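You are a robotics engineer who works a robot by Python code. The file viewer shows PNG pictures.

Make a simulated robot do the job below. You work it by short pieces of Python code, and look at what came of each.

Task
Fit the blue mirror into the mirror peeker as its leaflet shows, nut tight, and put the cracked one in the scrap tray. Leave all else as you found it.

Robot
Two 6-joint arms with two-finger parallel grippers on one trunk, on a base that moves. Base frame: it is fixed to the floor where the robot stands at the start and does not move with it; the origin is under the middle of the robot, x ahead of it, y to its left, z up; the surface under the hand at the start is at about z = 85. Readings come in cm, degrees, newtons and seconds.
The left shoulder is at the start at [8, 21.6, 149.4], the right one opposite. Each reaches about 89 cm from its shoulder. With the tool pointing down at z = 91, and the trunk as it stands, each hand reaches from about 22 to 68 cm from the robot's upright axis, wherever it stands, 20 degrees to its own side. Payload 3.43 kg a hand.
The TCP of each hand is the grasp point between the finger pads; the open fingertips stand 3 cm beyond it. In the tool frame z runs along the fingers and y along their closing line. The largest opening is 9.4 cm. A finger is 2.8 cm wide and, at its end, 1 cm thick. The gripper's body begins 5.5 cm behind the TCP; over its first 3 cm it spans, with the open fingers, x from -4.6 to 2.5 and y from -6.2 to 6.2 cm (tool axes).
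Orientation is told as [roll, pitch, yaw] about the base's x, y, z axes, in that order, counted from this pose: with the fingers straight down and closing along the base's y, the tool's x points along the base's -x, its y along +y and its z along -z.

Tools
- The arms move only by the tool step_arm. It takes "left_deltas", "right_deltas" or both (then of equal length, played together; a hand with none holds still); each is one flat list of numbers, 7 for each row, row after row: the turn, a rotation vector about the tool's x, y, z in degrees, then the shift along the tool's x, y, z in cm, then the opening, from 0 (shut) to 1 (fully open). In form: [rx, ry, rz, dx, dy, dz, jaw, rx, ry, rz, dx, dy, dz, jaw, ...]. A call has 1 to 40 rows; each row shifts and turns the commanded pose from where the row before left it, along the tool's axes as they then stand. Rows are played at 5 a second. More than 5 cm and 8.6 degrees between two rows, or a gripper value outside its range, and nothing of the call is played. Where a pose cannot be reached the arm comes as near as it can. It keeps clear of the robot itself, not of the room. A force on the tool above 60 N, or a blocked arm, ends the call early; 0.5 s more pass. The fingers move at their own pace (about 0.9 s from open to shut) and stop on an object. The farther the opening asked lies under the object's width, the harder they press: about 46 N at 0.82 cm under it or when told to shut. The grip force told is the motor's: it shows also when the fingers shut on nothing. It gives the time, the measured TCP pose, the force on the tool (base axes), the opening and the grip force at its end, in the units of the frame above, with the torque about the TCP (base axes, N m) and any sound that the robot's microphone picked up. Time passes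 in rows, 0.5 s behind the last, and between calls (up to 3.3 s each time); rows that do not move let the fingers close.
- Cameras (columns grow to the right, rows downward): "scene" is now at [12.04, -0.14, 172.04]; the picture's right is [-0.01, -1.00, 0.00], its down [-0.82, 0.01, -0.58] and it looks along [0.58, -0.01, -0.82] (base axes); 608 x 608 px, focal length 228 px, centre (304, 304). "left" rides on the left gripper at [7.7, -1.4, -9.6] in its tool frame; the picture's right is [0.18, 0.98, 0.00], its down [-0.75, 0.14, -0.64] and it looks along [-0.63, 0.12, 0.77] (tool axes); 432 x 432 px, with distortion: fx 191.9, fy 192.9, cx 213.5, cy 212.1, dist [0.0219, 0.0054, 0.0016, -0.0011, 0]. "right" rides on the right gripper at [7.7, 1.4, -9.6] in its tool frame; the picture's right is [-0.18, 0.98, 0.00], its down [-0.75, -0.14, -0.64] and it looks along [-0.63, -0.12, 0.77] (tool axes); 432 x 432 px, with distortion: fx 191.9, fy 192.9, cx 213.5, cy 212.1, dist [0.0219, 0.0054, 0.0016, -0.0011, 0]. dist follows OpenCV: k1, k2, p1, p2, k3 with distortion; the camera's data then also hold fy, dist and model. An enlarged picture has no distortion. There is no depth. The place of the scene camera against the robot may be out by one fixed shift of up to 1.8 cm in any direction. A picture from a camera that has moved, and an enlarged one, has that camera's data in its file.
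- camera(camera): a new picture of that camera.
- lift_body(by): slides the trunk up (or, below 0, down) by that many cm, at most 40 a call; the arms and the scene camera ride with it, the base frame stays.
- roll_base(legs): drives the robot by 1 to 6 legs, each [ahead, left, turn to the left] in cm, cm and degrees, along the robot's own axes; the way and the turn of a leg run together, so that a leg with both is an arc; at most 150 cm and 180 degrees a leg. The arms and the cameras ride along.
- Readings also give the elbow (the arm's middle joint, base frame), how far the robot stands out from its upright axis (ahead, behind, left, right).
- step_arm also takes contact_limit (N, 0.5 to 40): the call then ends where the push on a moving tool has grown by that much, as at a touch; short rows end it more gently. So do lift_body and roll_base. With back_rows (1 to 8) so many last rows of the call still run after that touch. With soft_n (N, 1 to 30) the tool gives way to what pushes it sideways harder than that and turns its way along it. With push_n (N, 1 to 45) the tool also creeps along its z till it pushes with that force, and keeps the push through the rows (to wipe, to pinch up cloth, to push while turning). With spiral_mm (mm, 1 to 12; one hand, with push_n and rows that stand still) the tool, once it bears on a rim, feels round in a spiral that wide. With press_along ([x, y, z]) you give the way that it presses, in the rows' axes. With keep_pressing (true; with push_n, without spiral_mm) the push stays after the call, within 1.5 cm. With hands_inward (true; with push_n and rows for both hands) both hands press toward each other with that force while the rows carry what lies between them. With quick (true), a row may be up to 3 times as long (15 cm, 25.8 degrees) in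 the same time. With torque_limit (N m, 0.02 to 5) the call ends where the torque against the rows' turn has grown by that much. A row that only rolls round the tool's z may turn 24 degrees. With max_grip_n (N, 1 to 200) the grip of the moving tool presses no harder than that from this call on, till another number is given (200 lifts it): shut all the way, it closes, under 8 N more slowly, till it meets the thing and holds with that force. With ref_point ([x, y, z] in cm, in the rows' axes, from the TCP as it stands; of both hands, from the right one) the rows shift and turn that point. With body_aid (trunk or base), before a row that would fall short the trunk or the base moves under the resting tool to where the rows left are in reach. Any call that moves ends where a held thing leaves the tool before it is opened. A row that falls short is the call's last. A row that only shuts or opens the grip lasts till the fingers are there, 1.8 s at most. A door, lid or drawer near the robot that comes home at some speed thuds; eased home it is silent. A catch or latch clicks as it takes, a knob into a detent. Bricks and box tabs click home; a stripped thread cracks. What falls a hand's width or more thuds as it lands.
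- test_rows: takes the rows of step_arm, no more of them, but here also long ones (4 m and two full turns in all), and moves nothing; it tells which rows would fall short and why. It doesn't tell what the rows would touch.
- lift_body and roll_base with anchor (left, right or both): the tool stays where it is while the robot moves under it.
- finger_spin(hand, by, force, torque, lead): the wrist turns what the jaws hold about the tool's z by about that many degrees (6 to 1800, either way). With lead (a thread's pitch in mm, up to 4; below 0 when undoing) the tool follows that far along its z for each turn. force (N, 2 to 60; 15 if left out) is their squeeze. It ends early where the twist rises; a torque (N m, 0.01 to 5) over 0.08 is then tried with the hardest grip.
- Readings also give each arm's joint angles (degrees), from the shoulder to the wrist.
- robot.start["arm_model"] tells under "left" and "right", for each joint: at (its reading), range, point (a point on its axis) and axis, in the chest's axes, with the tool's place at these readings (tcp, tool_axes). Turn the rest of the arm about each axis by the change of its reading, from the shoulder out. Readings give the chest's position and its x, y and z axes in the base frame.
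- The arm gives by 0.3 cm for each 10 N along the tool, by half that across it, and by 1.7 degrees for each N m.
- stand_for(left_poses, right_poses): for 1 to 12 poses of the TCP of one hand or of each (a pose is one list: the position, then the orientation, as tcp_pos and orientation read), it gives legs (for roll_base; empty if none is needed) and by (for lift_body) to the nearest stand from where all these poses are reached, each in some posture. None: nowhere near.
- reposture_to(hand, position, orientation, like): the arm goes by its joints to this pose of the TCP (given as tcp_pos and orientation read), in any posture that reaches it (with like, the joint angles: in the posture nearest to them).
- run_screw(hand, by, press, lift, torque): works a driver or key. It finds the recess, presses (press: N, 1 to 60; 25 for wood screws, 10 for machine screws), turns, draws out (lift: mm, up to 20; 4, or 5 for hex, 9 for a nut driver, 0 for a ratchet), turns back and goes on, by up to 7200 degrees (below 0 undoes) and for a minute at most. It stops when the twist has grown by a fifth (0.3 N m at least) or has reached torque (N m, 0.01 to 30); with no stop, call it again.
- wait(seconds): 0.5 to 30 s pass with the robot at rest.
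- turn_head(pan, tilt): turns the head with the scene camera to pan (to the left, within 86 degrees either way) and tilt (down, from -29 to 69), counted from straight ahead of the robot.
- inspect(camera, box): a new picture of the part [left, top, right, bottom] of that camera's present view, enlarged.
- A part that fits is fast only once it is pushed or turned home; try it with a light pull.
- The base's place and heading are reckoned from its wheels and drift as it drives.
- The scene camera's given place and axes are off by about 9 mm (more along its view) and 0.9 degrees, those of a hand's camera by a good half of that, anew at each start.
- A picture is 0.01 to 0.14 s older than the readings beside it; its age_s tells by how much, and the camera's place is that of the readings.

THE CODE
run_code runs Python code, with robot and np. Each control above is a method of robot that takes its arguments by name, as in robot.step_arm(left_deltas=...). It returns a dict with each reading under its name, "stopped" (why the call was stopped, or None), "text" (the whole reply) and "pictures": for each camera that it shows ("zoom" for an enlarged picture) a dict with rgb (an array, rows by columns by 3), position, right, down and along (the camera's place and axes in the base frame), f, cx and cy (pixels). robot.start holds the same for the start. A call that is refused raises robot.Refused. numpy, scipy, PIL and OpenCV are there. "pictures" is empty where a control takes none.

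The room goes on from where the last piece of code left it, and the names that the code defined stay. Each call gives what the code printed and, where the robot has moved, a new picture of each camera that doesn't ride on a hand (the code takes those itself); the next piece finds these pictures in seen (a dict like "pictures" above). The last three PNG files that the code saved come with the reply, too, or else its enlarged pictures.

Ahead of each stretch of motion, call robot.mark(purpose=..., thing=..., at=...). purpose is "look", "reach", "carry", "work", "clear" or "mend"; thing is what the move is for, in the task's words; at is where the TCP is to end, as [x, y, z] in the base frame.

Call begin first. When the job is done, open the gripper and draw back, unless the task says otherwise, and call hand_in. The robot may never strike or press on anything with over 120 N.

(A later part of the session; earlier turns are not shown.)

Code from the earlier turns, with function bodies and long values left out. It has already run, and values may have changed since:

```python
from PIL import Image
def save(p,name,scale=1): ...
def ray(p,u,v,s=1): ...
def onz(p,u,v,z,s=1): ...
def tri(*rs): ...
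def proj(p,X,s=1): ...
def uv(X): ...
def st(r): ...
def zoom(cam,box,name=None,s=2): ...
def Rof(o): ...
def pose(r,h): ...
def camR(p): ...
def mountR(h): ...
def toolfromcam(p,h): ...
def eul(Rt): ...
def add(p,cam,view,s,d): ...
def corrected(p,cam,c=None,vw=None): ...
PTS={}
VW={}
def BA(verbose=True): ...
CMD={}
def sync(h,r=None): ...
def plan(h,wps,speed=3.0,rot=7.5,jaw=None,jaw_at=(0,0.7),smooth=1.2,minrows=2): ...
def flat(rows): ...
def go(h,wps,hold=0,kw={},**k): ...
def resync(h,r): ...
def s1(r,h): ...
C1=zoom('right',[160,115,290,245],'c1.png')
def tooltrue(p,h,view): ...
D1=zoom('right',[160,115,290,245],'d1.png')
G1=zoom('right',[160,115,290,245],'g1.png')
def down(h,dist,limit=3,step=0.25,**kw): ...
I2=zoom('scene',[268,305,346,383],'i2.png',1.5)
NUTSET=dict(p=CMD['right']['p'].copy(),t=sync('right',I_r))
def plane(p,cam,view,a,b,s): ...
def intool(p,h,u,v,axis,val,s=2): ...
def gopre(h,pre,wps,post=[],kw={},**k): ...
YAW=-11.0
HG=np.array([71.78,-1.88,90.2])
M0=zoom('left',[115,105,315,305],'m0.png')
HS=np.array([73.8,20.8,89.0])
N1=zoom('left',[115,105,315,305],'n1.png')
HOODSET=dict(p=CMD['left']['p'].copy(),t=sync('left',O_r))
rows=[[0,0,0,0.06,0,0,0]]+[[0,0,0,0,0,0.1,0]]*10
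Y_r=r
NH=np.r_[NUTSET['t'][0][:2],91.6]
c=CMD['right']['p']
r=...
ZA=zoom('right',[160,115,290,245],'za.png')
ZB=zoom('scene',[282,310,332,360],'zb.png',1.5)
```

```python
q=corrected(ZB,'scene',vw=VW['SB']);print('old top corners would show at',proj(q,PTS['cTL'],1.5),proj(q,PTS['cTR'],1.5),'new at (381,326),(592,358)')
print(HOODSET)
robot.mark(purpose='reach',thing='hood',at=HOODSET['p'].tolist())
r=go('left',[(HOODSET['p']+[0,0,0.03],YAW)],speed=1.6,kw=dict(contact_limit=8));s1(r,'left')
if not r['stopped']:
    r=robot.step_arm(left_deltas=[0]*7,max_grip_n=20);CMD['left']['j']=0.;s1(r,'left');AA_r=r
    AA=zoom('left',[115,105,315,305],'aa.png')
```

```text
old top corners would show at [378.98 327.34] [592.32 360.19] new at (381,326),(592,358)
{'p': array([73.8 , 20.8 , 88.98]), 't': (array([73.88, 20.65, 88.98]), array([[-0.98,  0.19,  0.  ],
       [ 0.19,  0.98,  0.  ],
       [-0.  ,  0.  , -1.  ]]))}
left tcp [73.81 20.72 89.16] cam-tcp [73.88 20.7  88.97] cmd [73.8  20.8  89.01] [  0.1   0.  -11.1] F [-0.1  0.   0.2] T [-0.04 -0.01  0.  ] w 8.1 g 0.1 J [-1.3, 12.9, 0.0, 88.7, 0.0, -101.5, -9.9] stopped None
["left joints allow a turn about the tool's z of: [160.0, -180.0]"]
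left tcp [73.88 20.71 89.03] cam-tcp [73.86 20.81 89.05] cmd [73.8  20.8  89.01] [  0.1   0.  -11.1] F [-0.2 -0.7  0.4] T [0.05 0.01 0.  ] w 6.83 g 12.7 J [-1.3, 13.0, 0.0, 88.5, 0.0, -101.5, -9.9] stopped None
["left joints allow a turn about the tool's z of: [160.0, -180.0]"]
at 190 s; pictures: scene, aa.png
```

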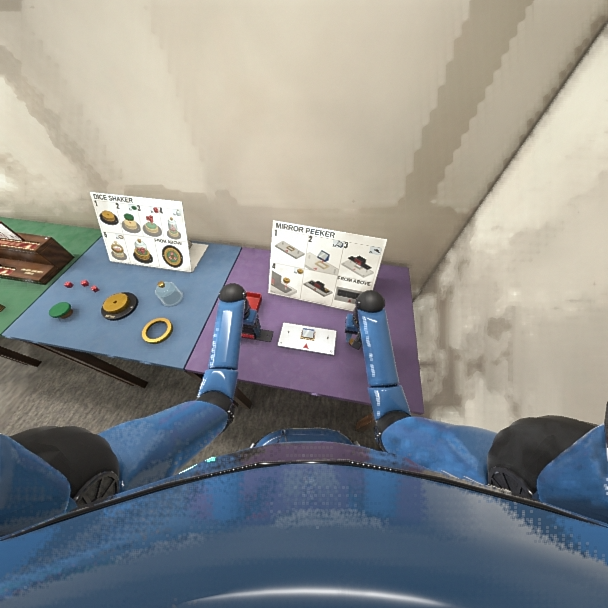

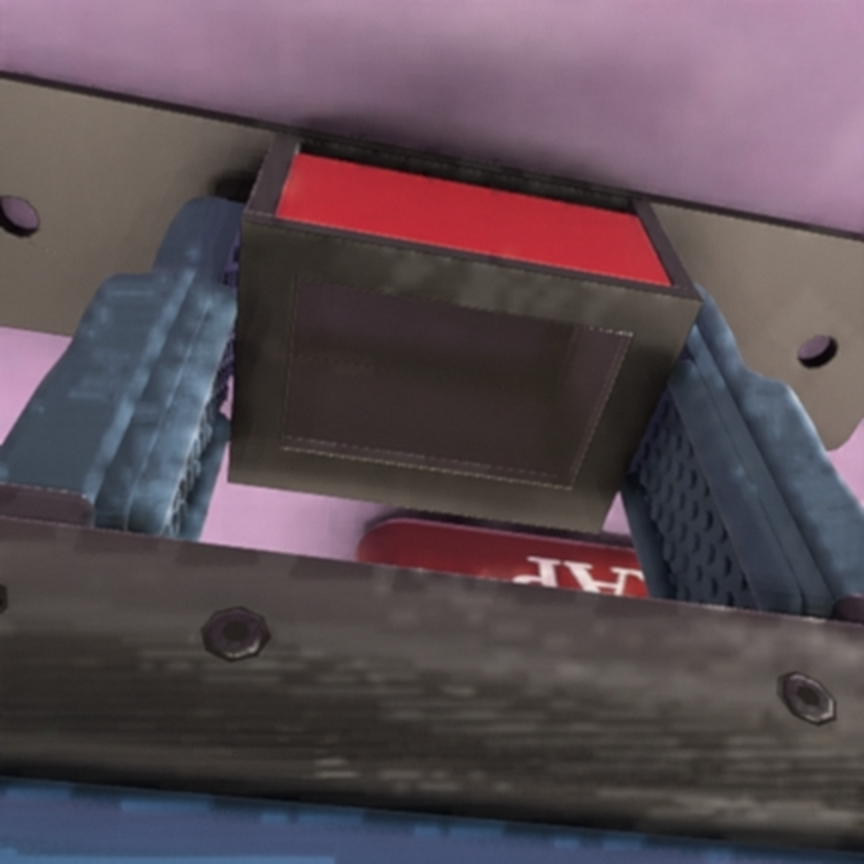

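```python
robot.mark(purpose='carry',thing='hood back onto the peeker',at=HG.tolist())
c=CMD['left']['p'];w=HG+(HS-HG)*0.9;w[2]=94.3
r=go('left',[(c+[0,0,2.5],YAW),(w,YAW),(HG+[0,0,4.7],YAW),(HG+[0,0,2.4],YAW)],speed=2.5,smooth=0.9);s1(r,'left');AB_r=r
AB=zoom('left',[105,95,325,315],'ab.png')
ABP=robot.camera(camera='left')['pictures']['left']; save(ABP,'l.png',2)
ABS=zoom('scene',[305,315,345,355],'abs.png',1.5)
```

```text
left tcp [71.74 -2.02 92.62] cam-tcp [71.64 -2.02 92.51] cmd [71.78 -1.88 92.6 ] [  0.1   0.  -11.1] F [-0.2  0.1  0.5] T [-0.01 -0.01 -0.01] w 6.75 g 17.4 J [-29.8, 20.3, 0.0, 84.4, 0.0, -104.7, 18.7] stopped None
["left joints allow a turn about the tool's z of: [190.0, -150.0]"]
at 193 s; pictures: scene, ab.png, l.png, abs.png
```

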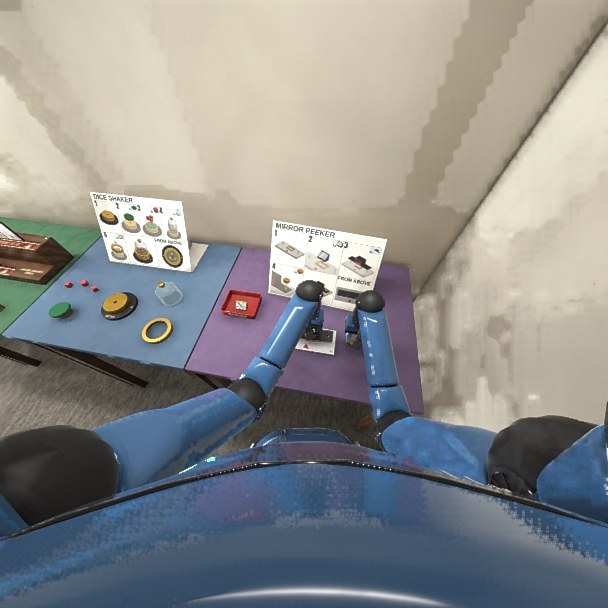

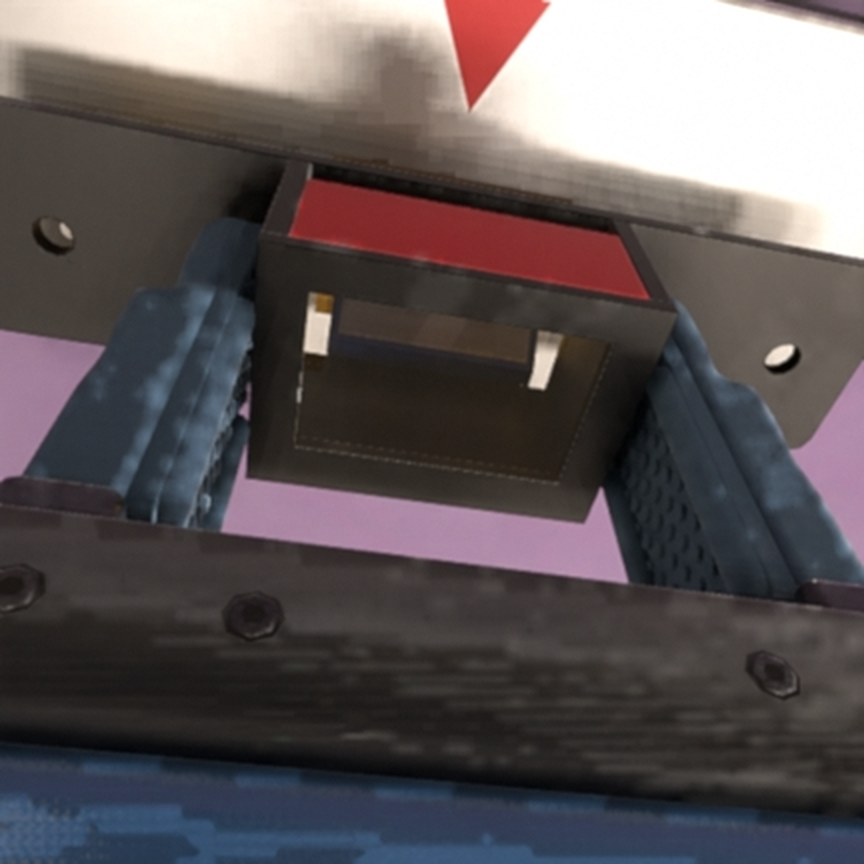

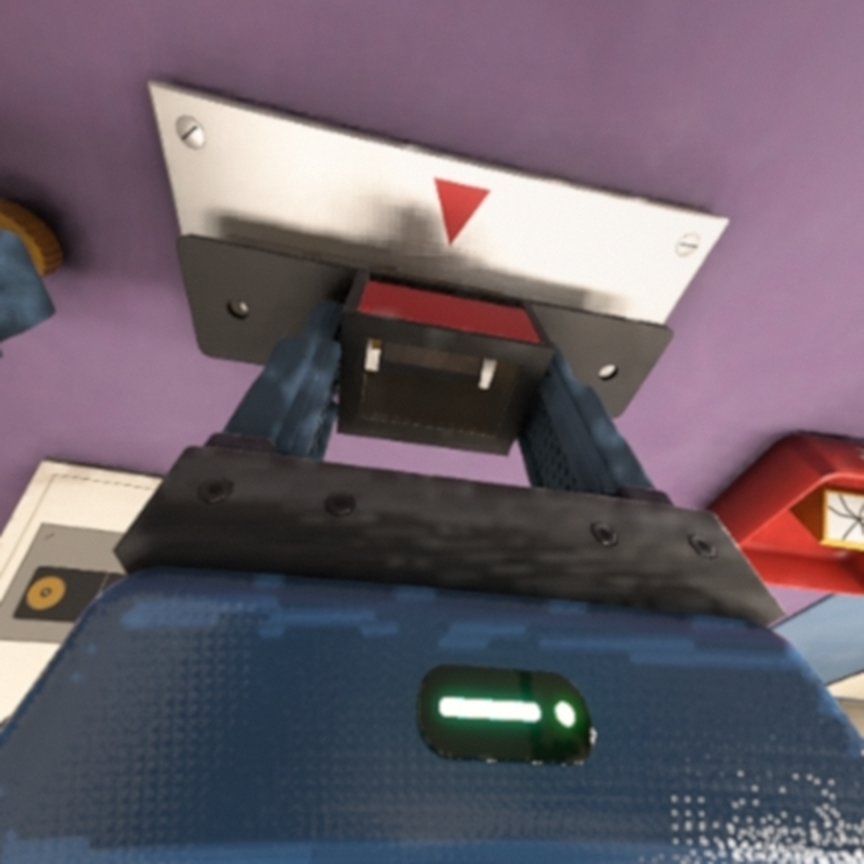

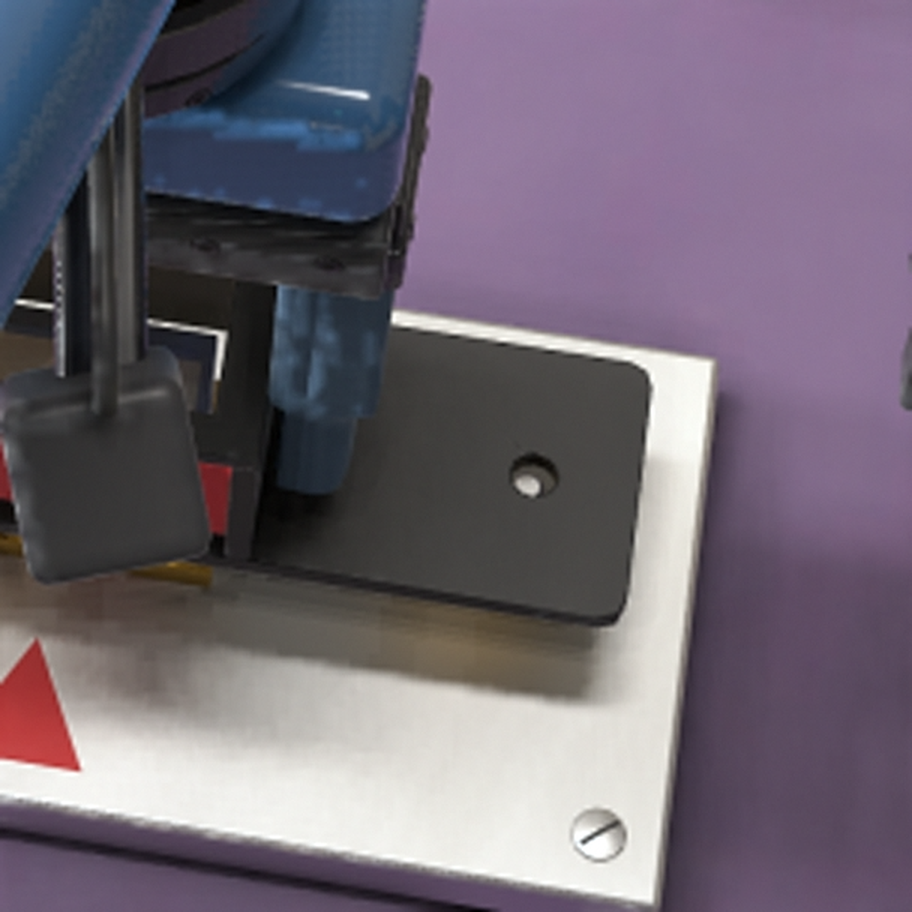

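```python
add(AB,'left','LAB',2,{'tip':(471,112),'triL':(550,2)})
add(ABP,'left','LAB',2,{'pFR':(148,80),'pFL':(729,218),'scR':(191,131),'scL':(687,244),'triR':(433,177)})
add(M0,'left','LM0',2,{'tip':(484,114),'pin':(842,384),'hFR':(248,222),'hFL':(707,306),'hBR':(232,486),'hBL':(604,537)})
BA(False)
t,Rt=tooltrue(AB,'left','LAB');print(t,eul(Rt))
tm,Rm_=tooltrue(M0,'left','LM0');print('orig',tm,eul(Rm_),[Rm_.T@(PTS[k]-tm) for k in ('nut','pin','tip')])
S_={k:Rt.T@(PTS[k]-t) for k in ('nut','pin','tip')};print(S_)
zf=(Rm_.T@(PTS['tip']-tm))[2]-0.3
for nm,p_,a,b in (('orig',N1,(14,213),(817,352)),('now',AB,(54,234),(782,357))):
    print(nm,intool(p_,'left',*a,2,zf),intool(p_,'left',*b,2,zf))
print('stud proj',proj(corrected(AB,'left',vw=VW['LAB']),PTS['nut'],2))
AC=zoom('left',[108,143,138,173],'ac.png');AD=zoom('left',[292,172,322,202],'ad.png')
```

```text
[71.7  -1.97 92.51] [  0.19  -0.02 -11.06]
orig [71.82 -1.97 90.09] [  0.24  -0.2  -10.77] [array([ 0.12, -7.44,  2.09]), array([0.03, 7.59, 2.82]), array([3.16, 0.08, 4.11])]
{'nut': array([-0.04, -7.42,  4.52]), 'pin': array([-0.06,  7.6 ,  5.24]), 'tip': array([3.03, 0.08, 6.54])}
orig [ 0.14 -7.52  3.81] [0.08 7.47 3.81]
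now [ 0.13 -7.48  3.81] [0.13 7.44 3.81]
stud proj [ 70.97 227.61]
at 193 s; pictures: ac.png, ad.png
```

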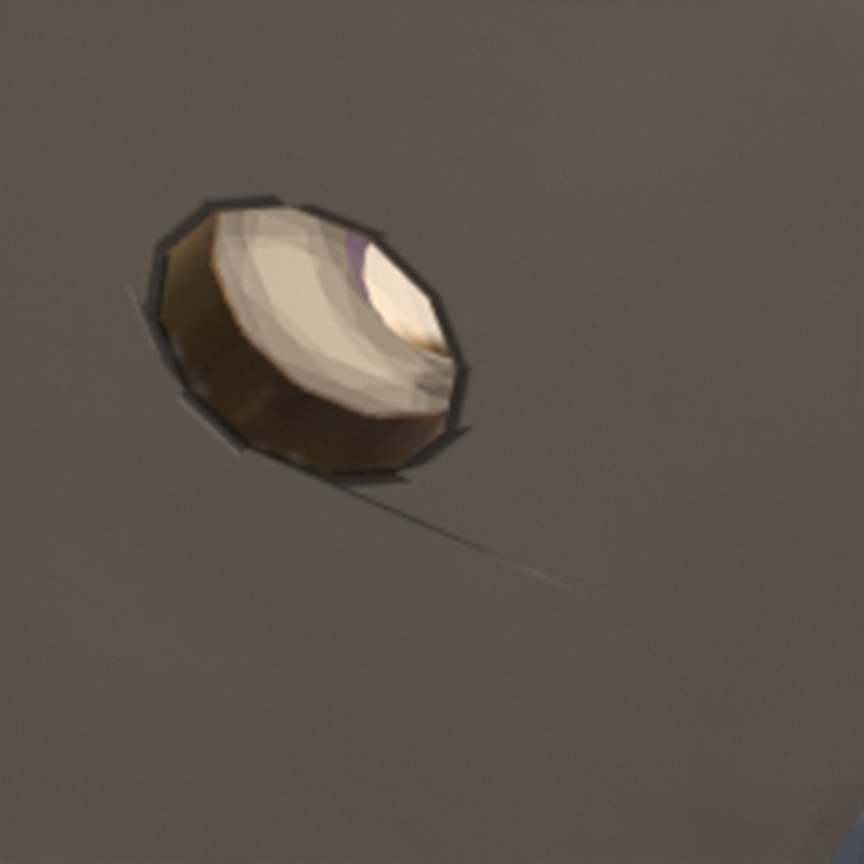

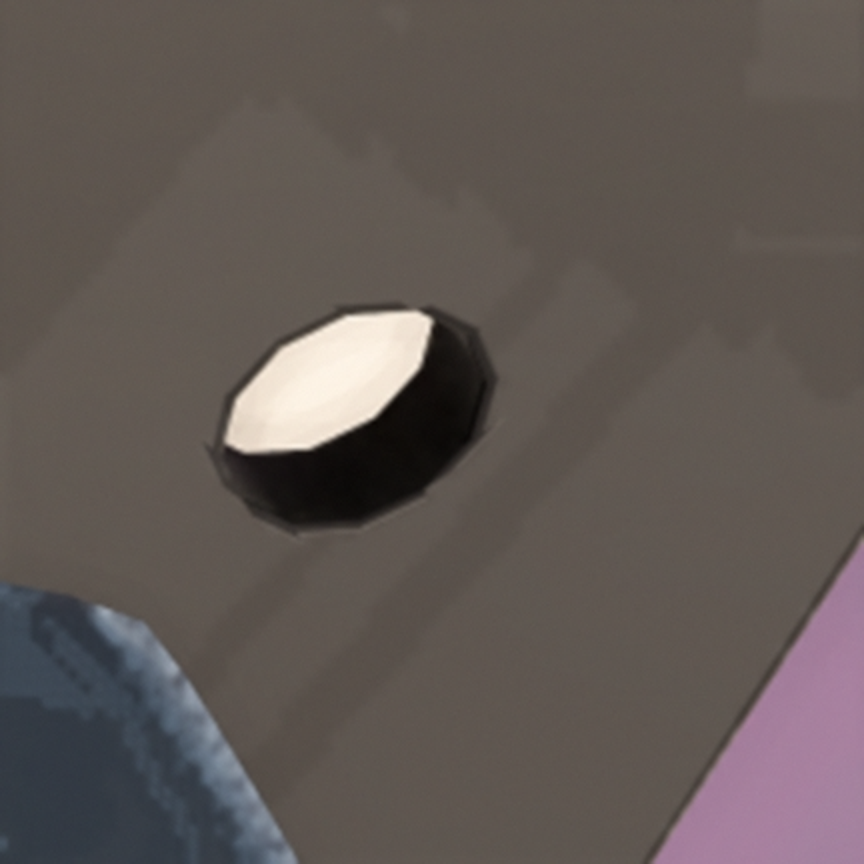

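```python
c=CMD['left'];dv=c['R'].T@np.array([0,0,-1.])
rows=[[0,0,0,-0.16,0.08,0.1,0]]+[[0,0,0,*(dv*0.15),0]]*5+[[0,0,0,*(dv*0.25),0]]*5+[[0,0,0,*(dv*0.13),0]]*6
r=robot.step_arm(left_deltas=flat(rows),contact_limit=5);c['p']=c['p']+c['R']@[-0.16,0.08,0];c['p'][2]=sync('left',r)[0][2];s1(r,'left');AE_r=r
AE=zoom('left',[105,95,325,315],'ae.png')
AF=zoom('scene',[305,315,345,355],'af.png',1.5)
```

```text
left tcp [71.94 -1.99 90.28] cam-tcp [71.88 -2.12 90.19] cmd [71.95 -1.83 90.22] [  0.1   0.  -11.1] F [-0.5  0.2  1.5] T [-0.01  0.01  0.  ] w 6.75 g 17.5 J [-29.6, 20.2, 0.0, 80.4, 0.0, -100.6, 18.5] stopped stopped in row 17 (left hand): the force on the tool changed by as much as was asked; the commanded pose now lies on the row's line, as far along as the tool got
["left joints allow a turn about the tool's z of: [190.0, -150.0]", "stopped in row 17 (left hand): the force on the tool changed by as much as was asked; the commanded pose now lies on the row's line, as far along as the tool got"]
at 197 s; pictures: scene, ae.png, af.png
```

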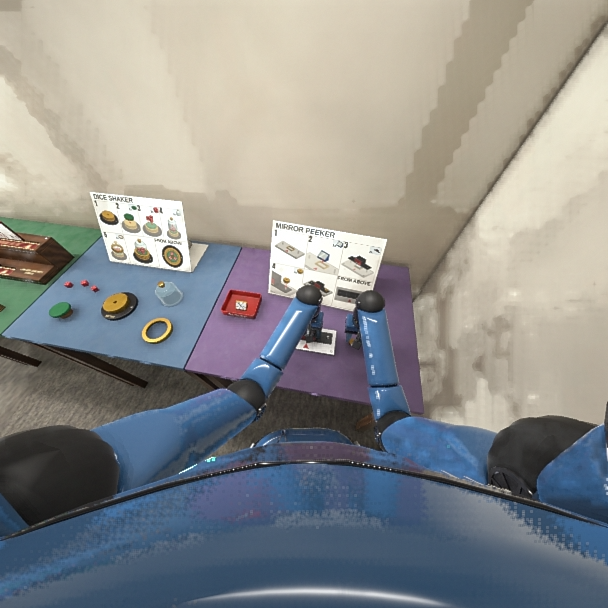

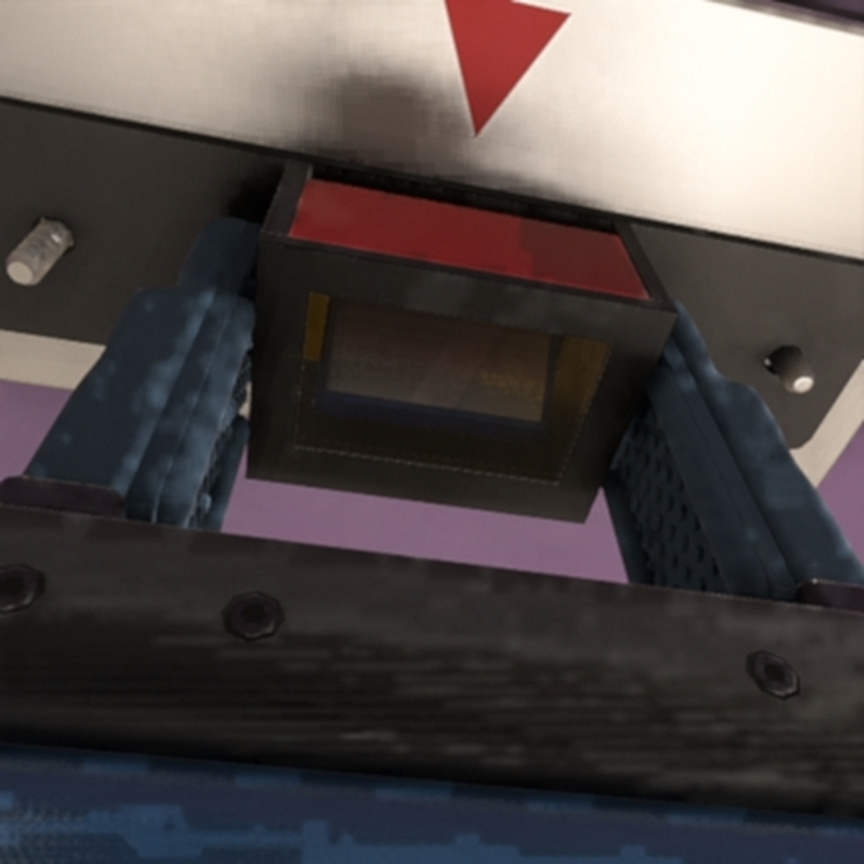

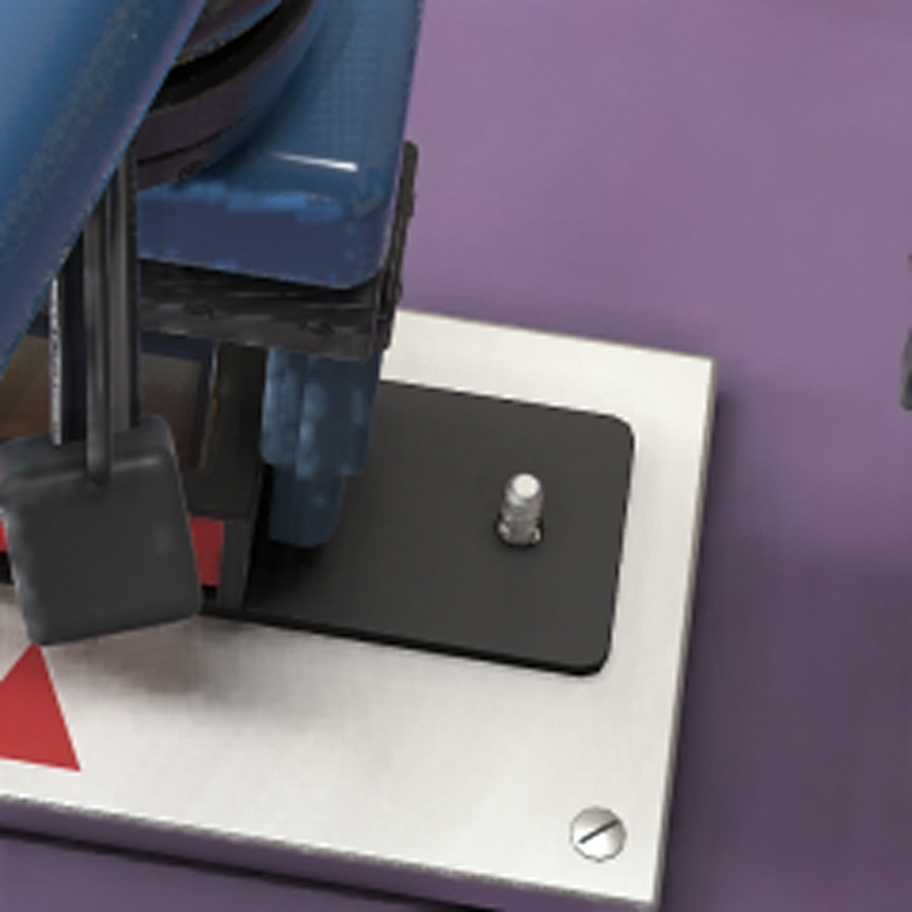

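```python
robot.mark(purpose='clear',thing='hood',at=[70,21,99])
c=CMD['left']['p']
r=gopre('left',[[0]*6+[0.86]],[(c+[0,0,5.0],YAW),(np.array([70,21,99.]),0)],jaw=1.0,jaw_at=(0.4,0.9));s1(r,'left')
AG=zoom('scene',[268,305,346,383],'ag.png',1.5)
i2=np.asarray(I2['rgb']).astype(float);ag=np.asarray(AG['rgb']).astype(float)
Image.fromarray(np.dstack([i2.mean(2),ag.mean(2),ag.mean(2)]).astype(np.uint8)).resize((912,912)).save('cmp.png')
td,Rd=tooltrue(D1,'right','RD');zn=(Rd.T@(PTS['nut']-td));print('D',zn)
tc,Rc_=tooltrue(C1,'right','RC');print('C',Rc_.T@(PTS['nut']-tc))
print('G',intool(G1,'right',379,573,2,1.68))
for z in (5.1,5.2,5.3):
    print(z,intool(ZA,'right',393,425,2,z),np.linalg.norm(intool(ZA,'right',291,427,2,z)-intool(ZA,'right',495,412,2,z)))
```

```text
left tcp [70.98  9.53 96.86] cam-tcp [71.01  9.49 96.77] cmd [70. 21. 99.] [ 0.1 -0.6 -5.4] F [ 0.3 -0.1  0.2] T [ 0.    0.02 -0.04] w 8.79 g 0.1 J [-16.6, 13.4, 0.0, 102.3, -0.1, -115.1, 11.1] stopped None
['left hand out of reach, approached as far as the arm can: row 9 (row 9: joint 5 at its end (1 is at the shoulder); short by 2.8 cm and 1.0 degrees)', "left joints allow a turn about the tool's z of: [180.0, -160.0]"]
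D [0.02 0.05 1.75]
C [-0.12  0.1   5.23]
G [ 0.04 -0.    1.68]
5.1 [-0.05  0.22  5.1 ] 2.767246318792228
5.2 [-0.11  0.21  5.2 ] 2.7854310216973395
5.3 [-0.17  0.2   5.3 ] 2.8036157246024516
at 200 s; pictures: scene, ag.png, cmp.png
```

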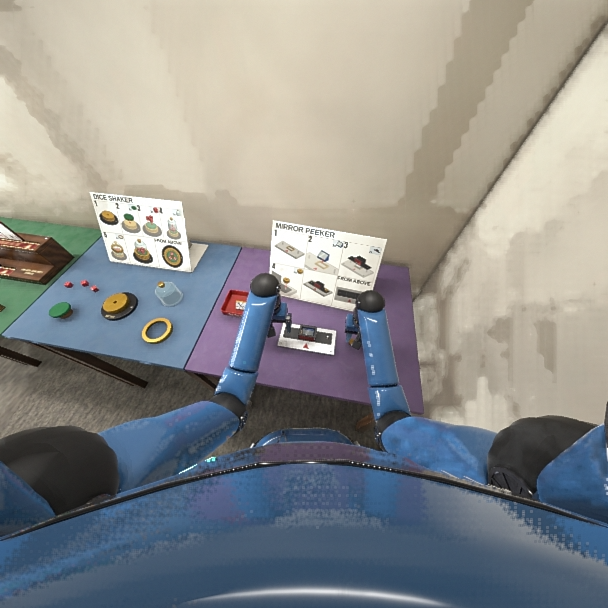

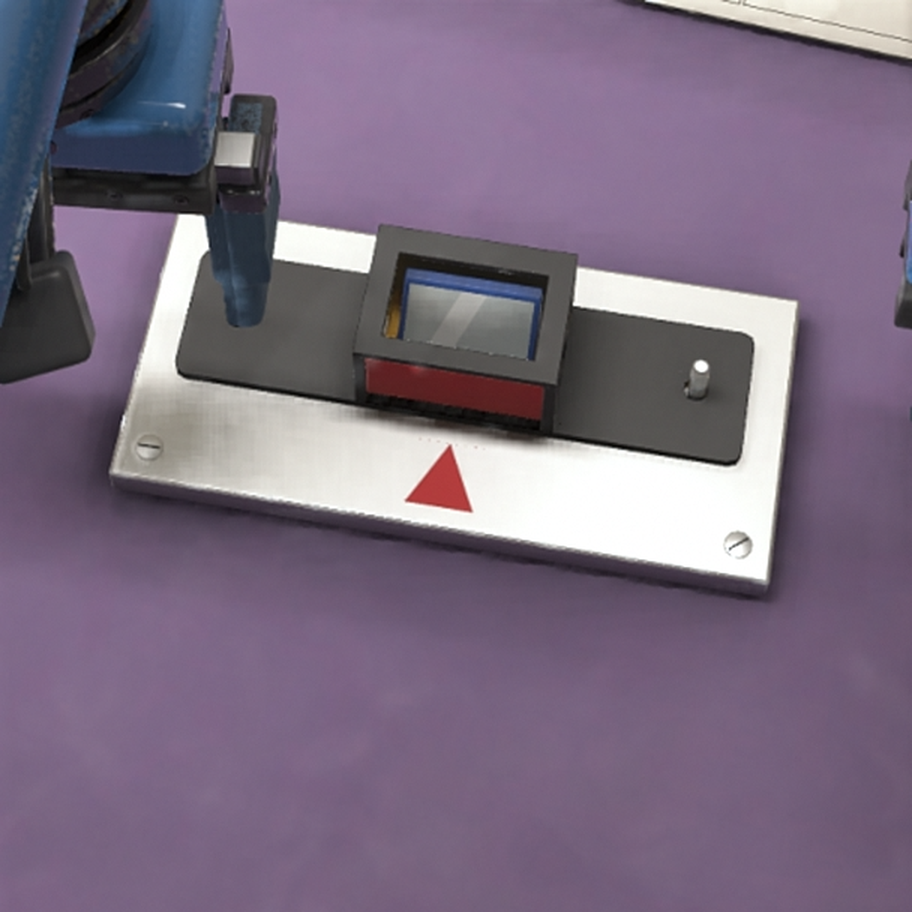

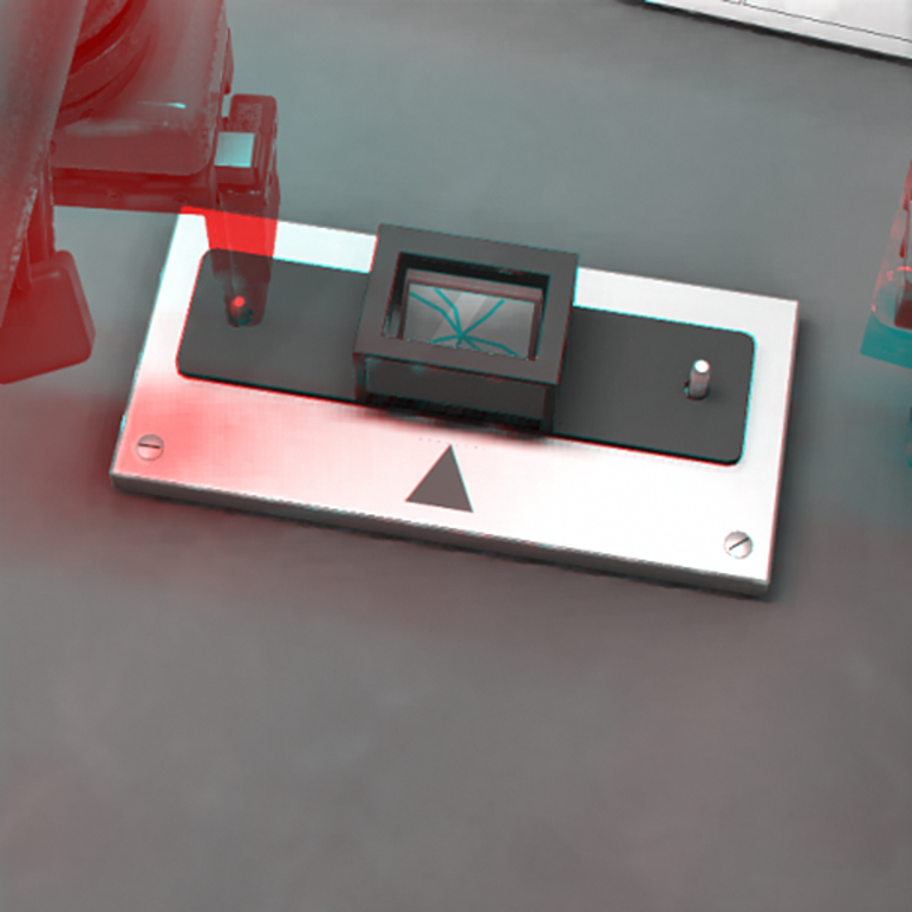

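```python
resync('left',r);CMD['left']['j']=0.935
wps=[(np.array([76.,22,97.5]),0)]
rows,_=plan('left',wps,jaw=1.0);tx=robot.test_rows(left_deltas=flat(rows))['text'];print(tx)
assert 'every row' in tx
robot.mark(purpose='clear',thing='hood',at=[76,22,97.5])
r=go('left',wps,jaw=1.0);s1(r,'left')
c=CMD['right'];NG=c['p']+c['R']@[-0.1,0.21,0];NG[2]=c['p'][2]-3.47
robot.mark(purpose='reach',thing='nut',at=NG.tolist())
r=go('right',[(NG,YAW)],speed=1.5,kw=dict(contact_limit=6));s1(r,'right')
AH=zoom('right',[160,115,290,245],'ah.png')
```

```text
every row is in reach
left tcp [76.13 22.15 97.4 ] cam-tcp [76.1  22.18 97.28] cmd [76.  22.  97.5] [ 0.   0.1 -0.3] F [-0.3  0.5 -0.8] T [ 0.   -0.02 -0.01] w 9.19 g 0.0 J [0.7, 19.1, 0.0, 95.1, 0.1, -114.3, -0.9] stopped None
["left joints allow a turn about the tool's z of: [170.0, -170.0]"]
right tcp [ 68.68 -18.52  88.03] cam-tcp [ 68.65 -18.43  87.88] cmd [ 68.7  -18.26  88.13] [  0.1  -0.1 -10.7] F [ 0.   0.2 -0.5] T [-0.02  0.03  0.01] w 3.91 g 0.1 J [-4.3, 4.7, 0.0, 97.5, 0.2, -102.2, 15.0] stopped None
["right joints allow a turn about the tool's z of: [150.0, -180.0]"]
at 203 s; pictures: scene, ah.png
```

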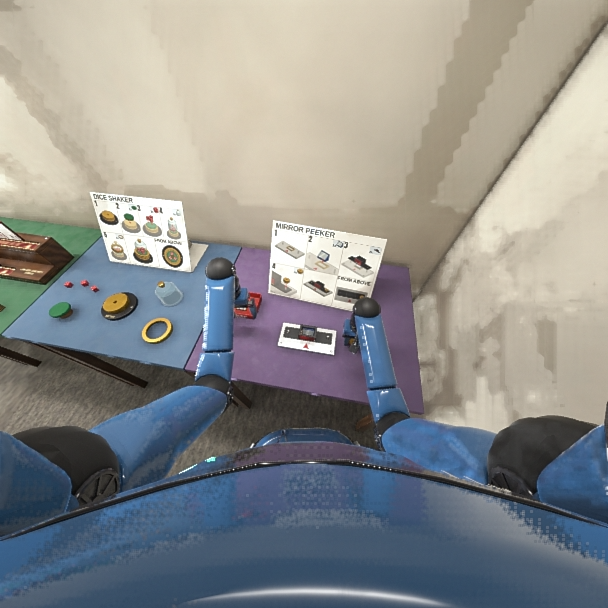

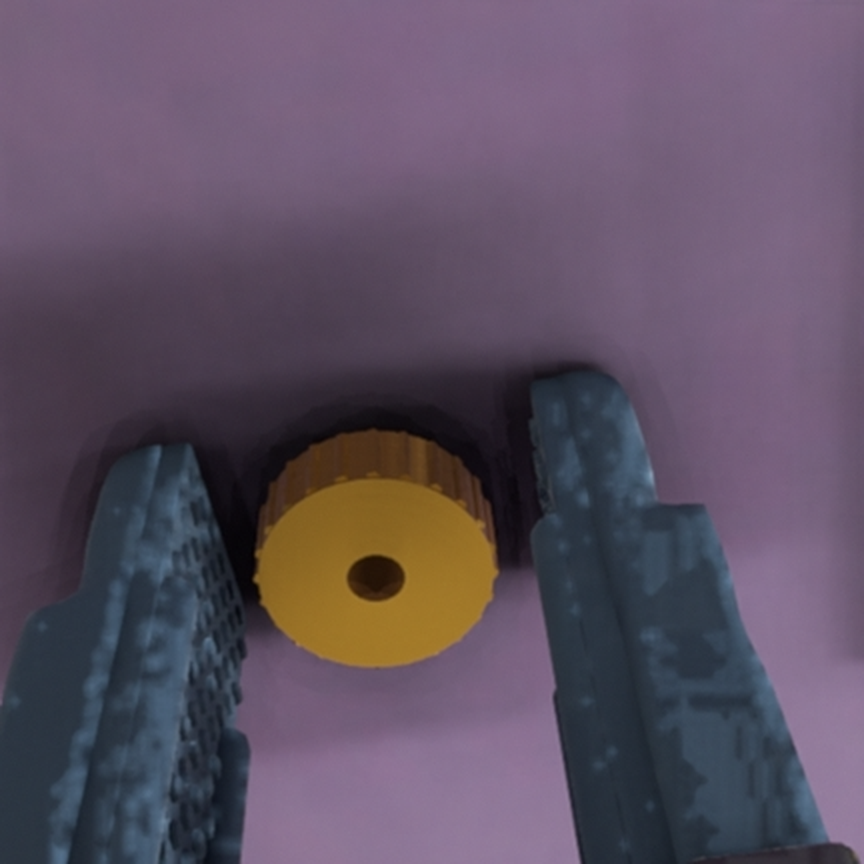

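```python
r=robot.step_arm(right_deltas=[0]*7,max_grip_n=15);CMD['right']['j']=0.;s1(r,'right')
AI=zoom('right',[160,115,290,245],'ai.png')
tt,_=sync('right',r); off=CMD['right']['p']-tt; print(off)
ST=np.r_[PTS['nut'][:2]+off[:2]*0.8,92.0]
robot.mark(purpose='carry',thing='nut onto the stud',at=[70.35,-9.25,90.1])
c=CMD['right']['p']
r=go('right',[(c+[0,0.3,4.4],YAW),(ST+[0,-0.3,0.9],YAW),(ST,YAW)],speed=2.2,smooth=0.9);s1(r,'right');AJ_r=r
AJ=zoom('right',[160,115,290,245],'aj.png')
AJP=robot.camera(camera='right')['pictures']['right']; save(AJP,'r.png',2)
```

```text
right tcp [ 68.71 -18.52  88.06] cam-tcp [ 68.69 -18.42  87.92] cmd [ 68.7  -18.26  88.13] [  0.1   0.1 -10.8] F [0.5 0.2 0. ] T [ 0.01  0.01 -0.01] w 2.62 g 12.9 J [-4.3, 4.8, 0.0, 97.4, 0.1, -102.3, 15.0] stopped None
["right joints allow a turn about the tool's z of: [150.0, -180.0]"]
[0.01 0.19 0.16]
right tcp [70.21 -9.44 92.15] cam-tcp [70.26 -9.42 92.07] cmd [70.32 -9.09 92.  ] [  0.    0.2 -10.8] F [ 0.5 -0.6 -0.8] T [-0.02 -0.01  0.01] w 2.62 g 12.8 J [-16.7, 10.8, 0.0, 97.2, 0.1, -108.1, 27.4] stopped None
["right joints allow a turn about the tool's z of: [140.0, -200.0]"]
at 207 s; pictures: scene, ai.png, aj.png, r.png
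```

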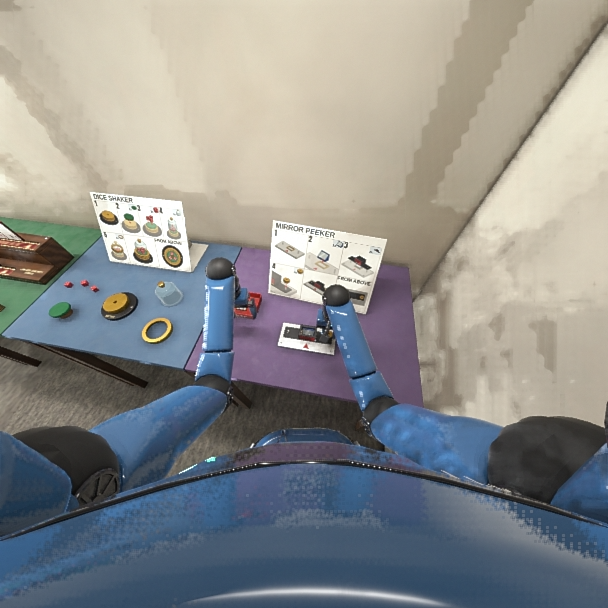

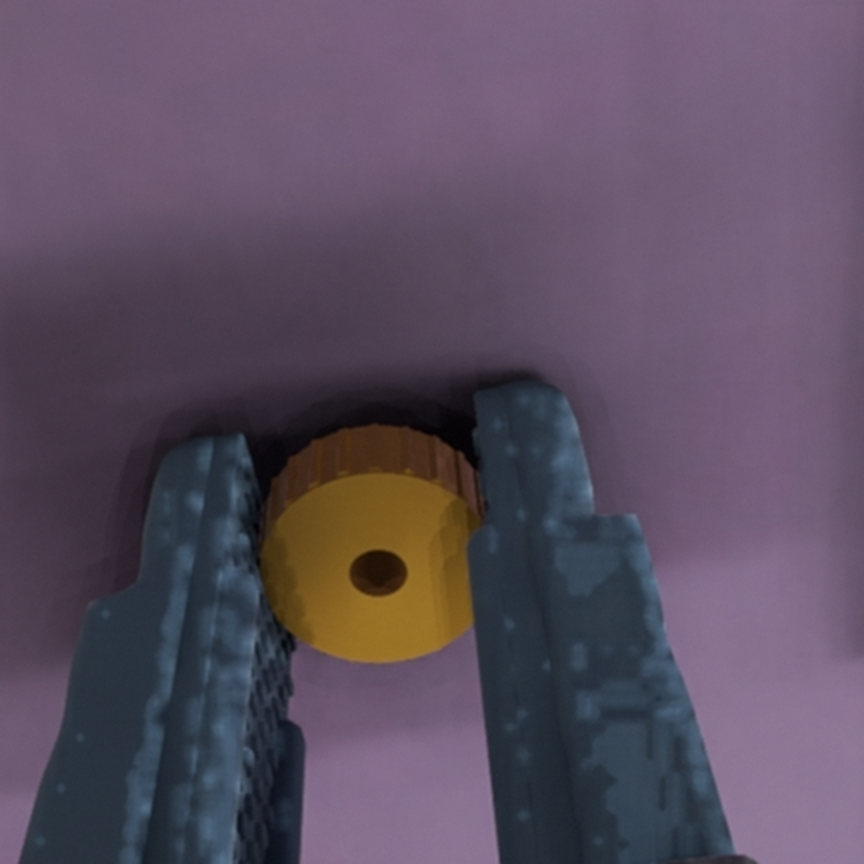

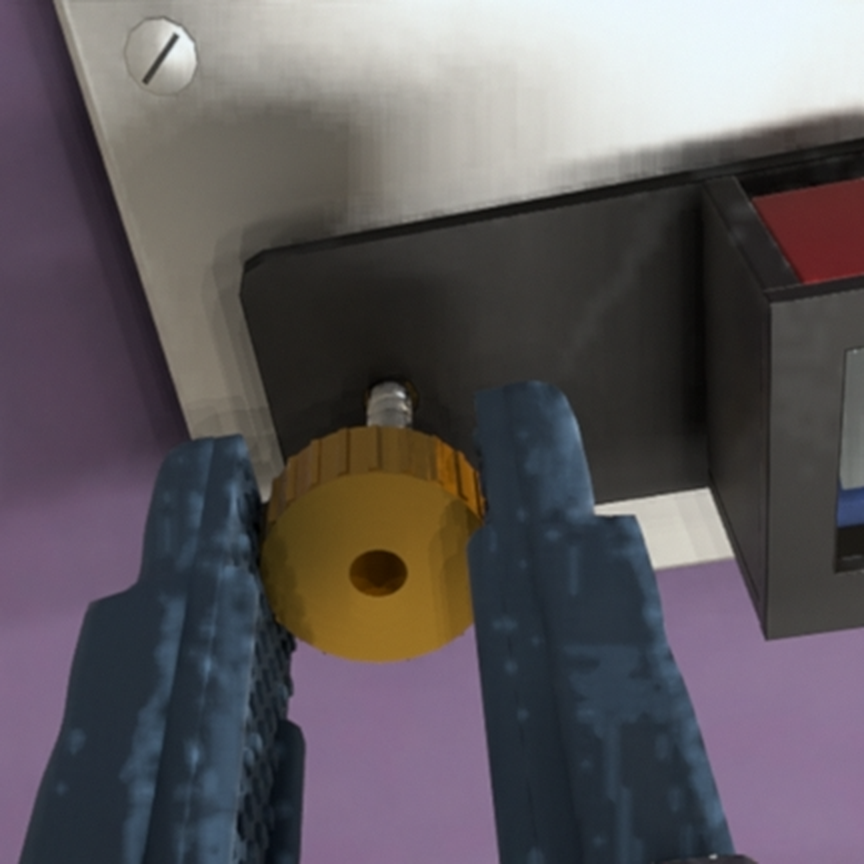

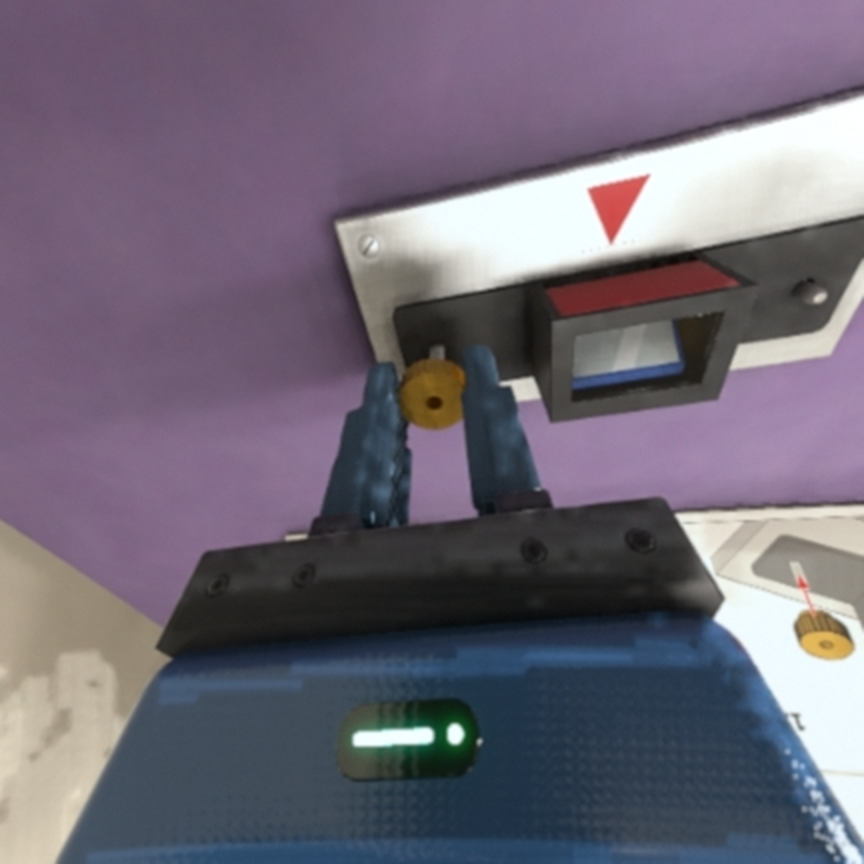

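```python
add(AJ,'right','RAJ',2,{'scR':(161,55)})
add(AJP,'right','RAJ',2,{'pFR':(333,221),'tip':(611,245),'triR':(586,188),'triL':(651,174),'pBL':(831,355),'pin':(820,297)})
BA(False)
t,Rt=tooltrue(AJ,'right','RAJ');print(t,eul(Rt));sv=Rt.T@(PTS['nut']-t);print('stud',sv)
print('bore',intool(AJ,'right',378,573,2,1.68))
print('stud side',intool(AJ,'right',389,415,0,sv[0]))
```

```text
[70.29 -9.4  92.06] [ -0.05   0.16 -10.7 ]
stud [-0.01  0.15  4.09]
bore [ 0.05 -0.01  1.68]
stud side [-0.01  0.17  5.31]
at 207 s; pictures: none, as the robot has not moved
```

```python
c=CMD['right'];dv=c['R'].T@np.array([0,0,-1.])
rows=[[0,0,0,-0.06,0.17,0.15,0]]+[[0,0,0,*(dv*0.2),0]]*2+[[0,0,0,*(dv*0.14),0]]*14
r=robot.step_arm(right_deltas=flat(rows),contact_limit=4);c['p']=c['p']+c['R']@[-0.06,0.17,0];c['p'][2]=sync('right',r)[0][2];s1(r,'right');AK_r=r
AK=zoom('right',[160,115,290,245],'ak.png')
AKP=robot.camera(camera='right')['pictures']['right']
```

```text
right tcp [70.48 -9.23 91.23] cam-tcp [70.52 -9.2  91.04] cmd [70.41 -8.94 91.11] [  0.1   0.1 -10.8] F [-0.1 -0.5 -0.3] T [-0.03  0.   -0.01] w 2.62 g 12.7 J [-16.9, 10.8, 0.0, 95.3, 0.1, -106.2, 27.6] stopped stopped in row 8 (right hand): the force on the tool changed by as much as was asked; the commanded pose now lies on the row's line, as far along as the tool got
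["right joints allow a turn about the tool's z of: [140.0, -200.0]", "stopped in row 8 (right hand): the force on the tool changed by as much as was asked; the commanded pose now lies on the row's line, as far along as the tool got"]
at 209 s; pictures: scene, ak.png
```

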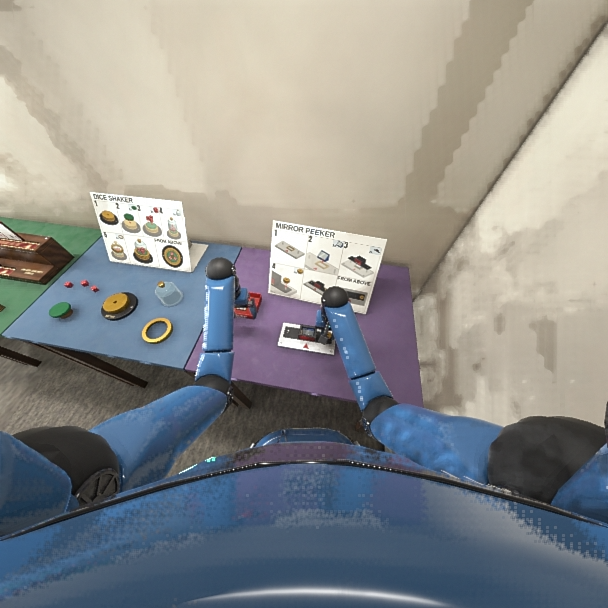

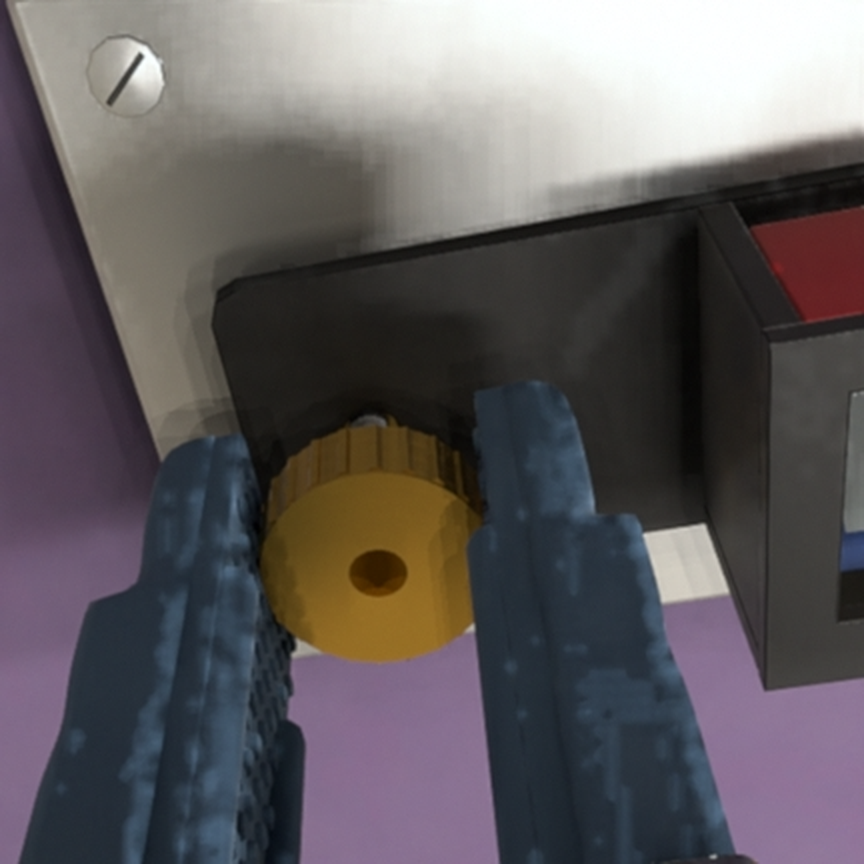

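```python
save(AKP,'r.png',2)
AL1=zoom('right',[150,95,330,275],'al1.png')
AL2=zoom('left',[0,0,140,140],'al2.png')
AL3=zoom('right',[280,70,432,222],'al3.png')
```

```text
at 209 s; pictures: al1.png, al2.png, al3.png
```

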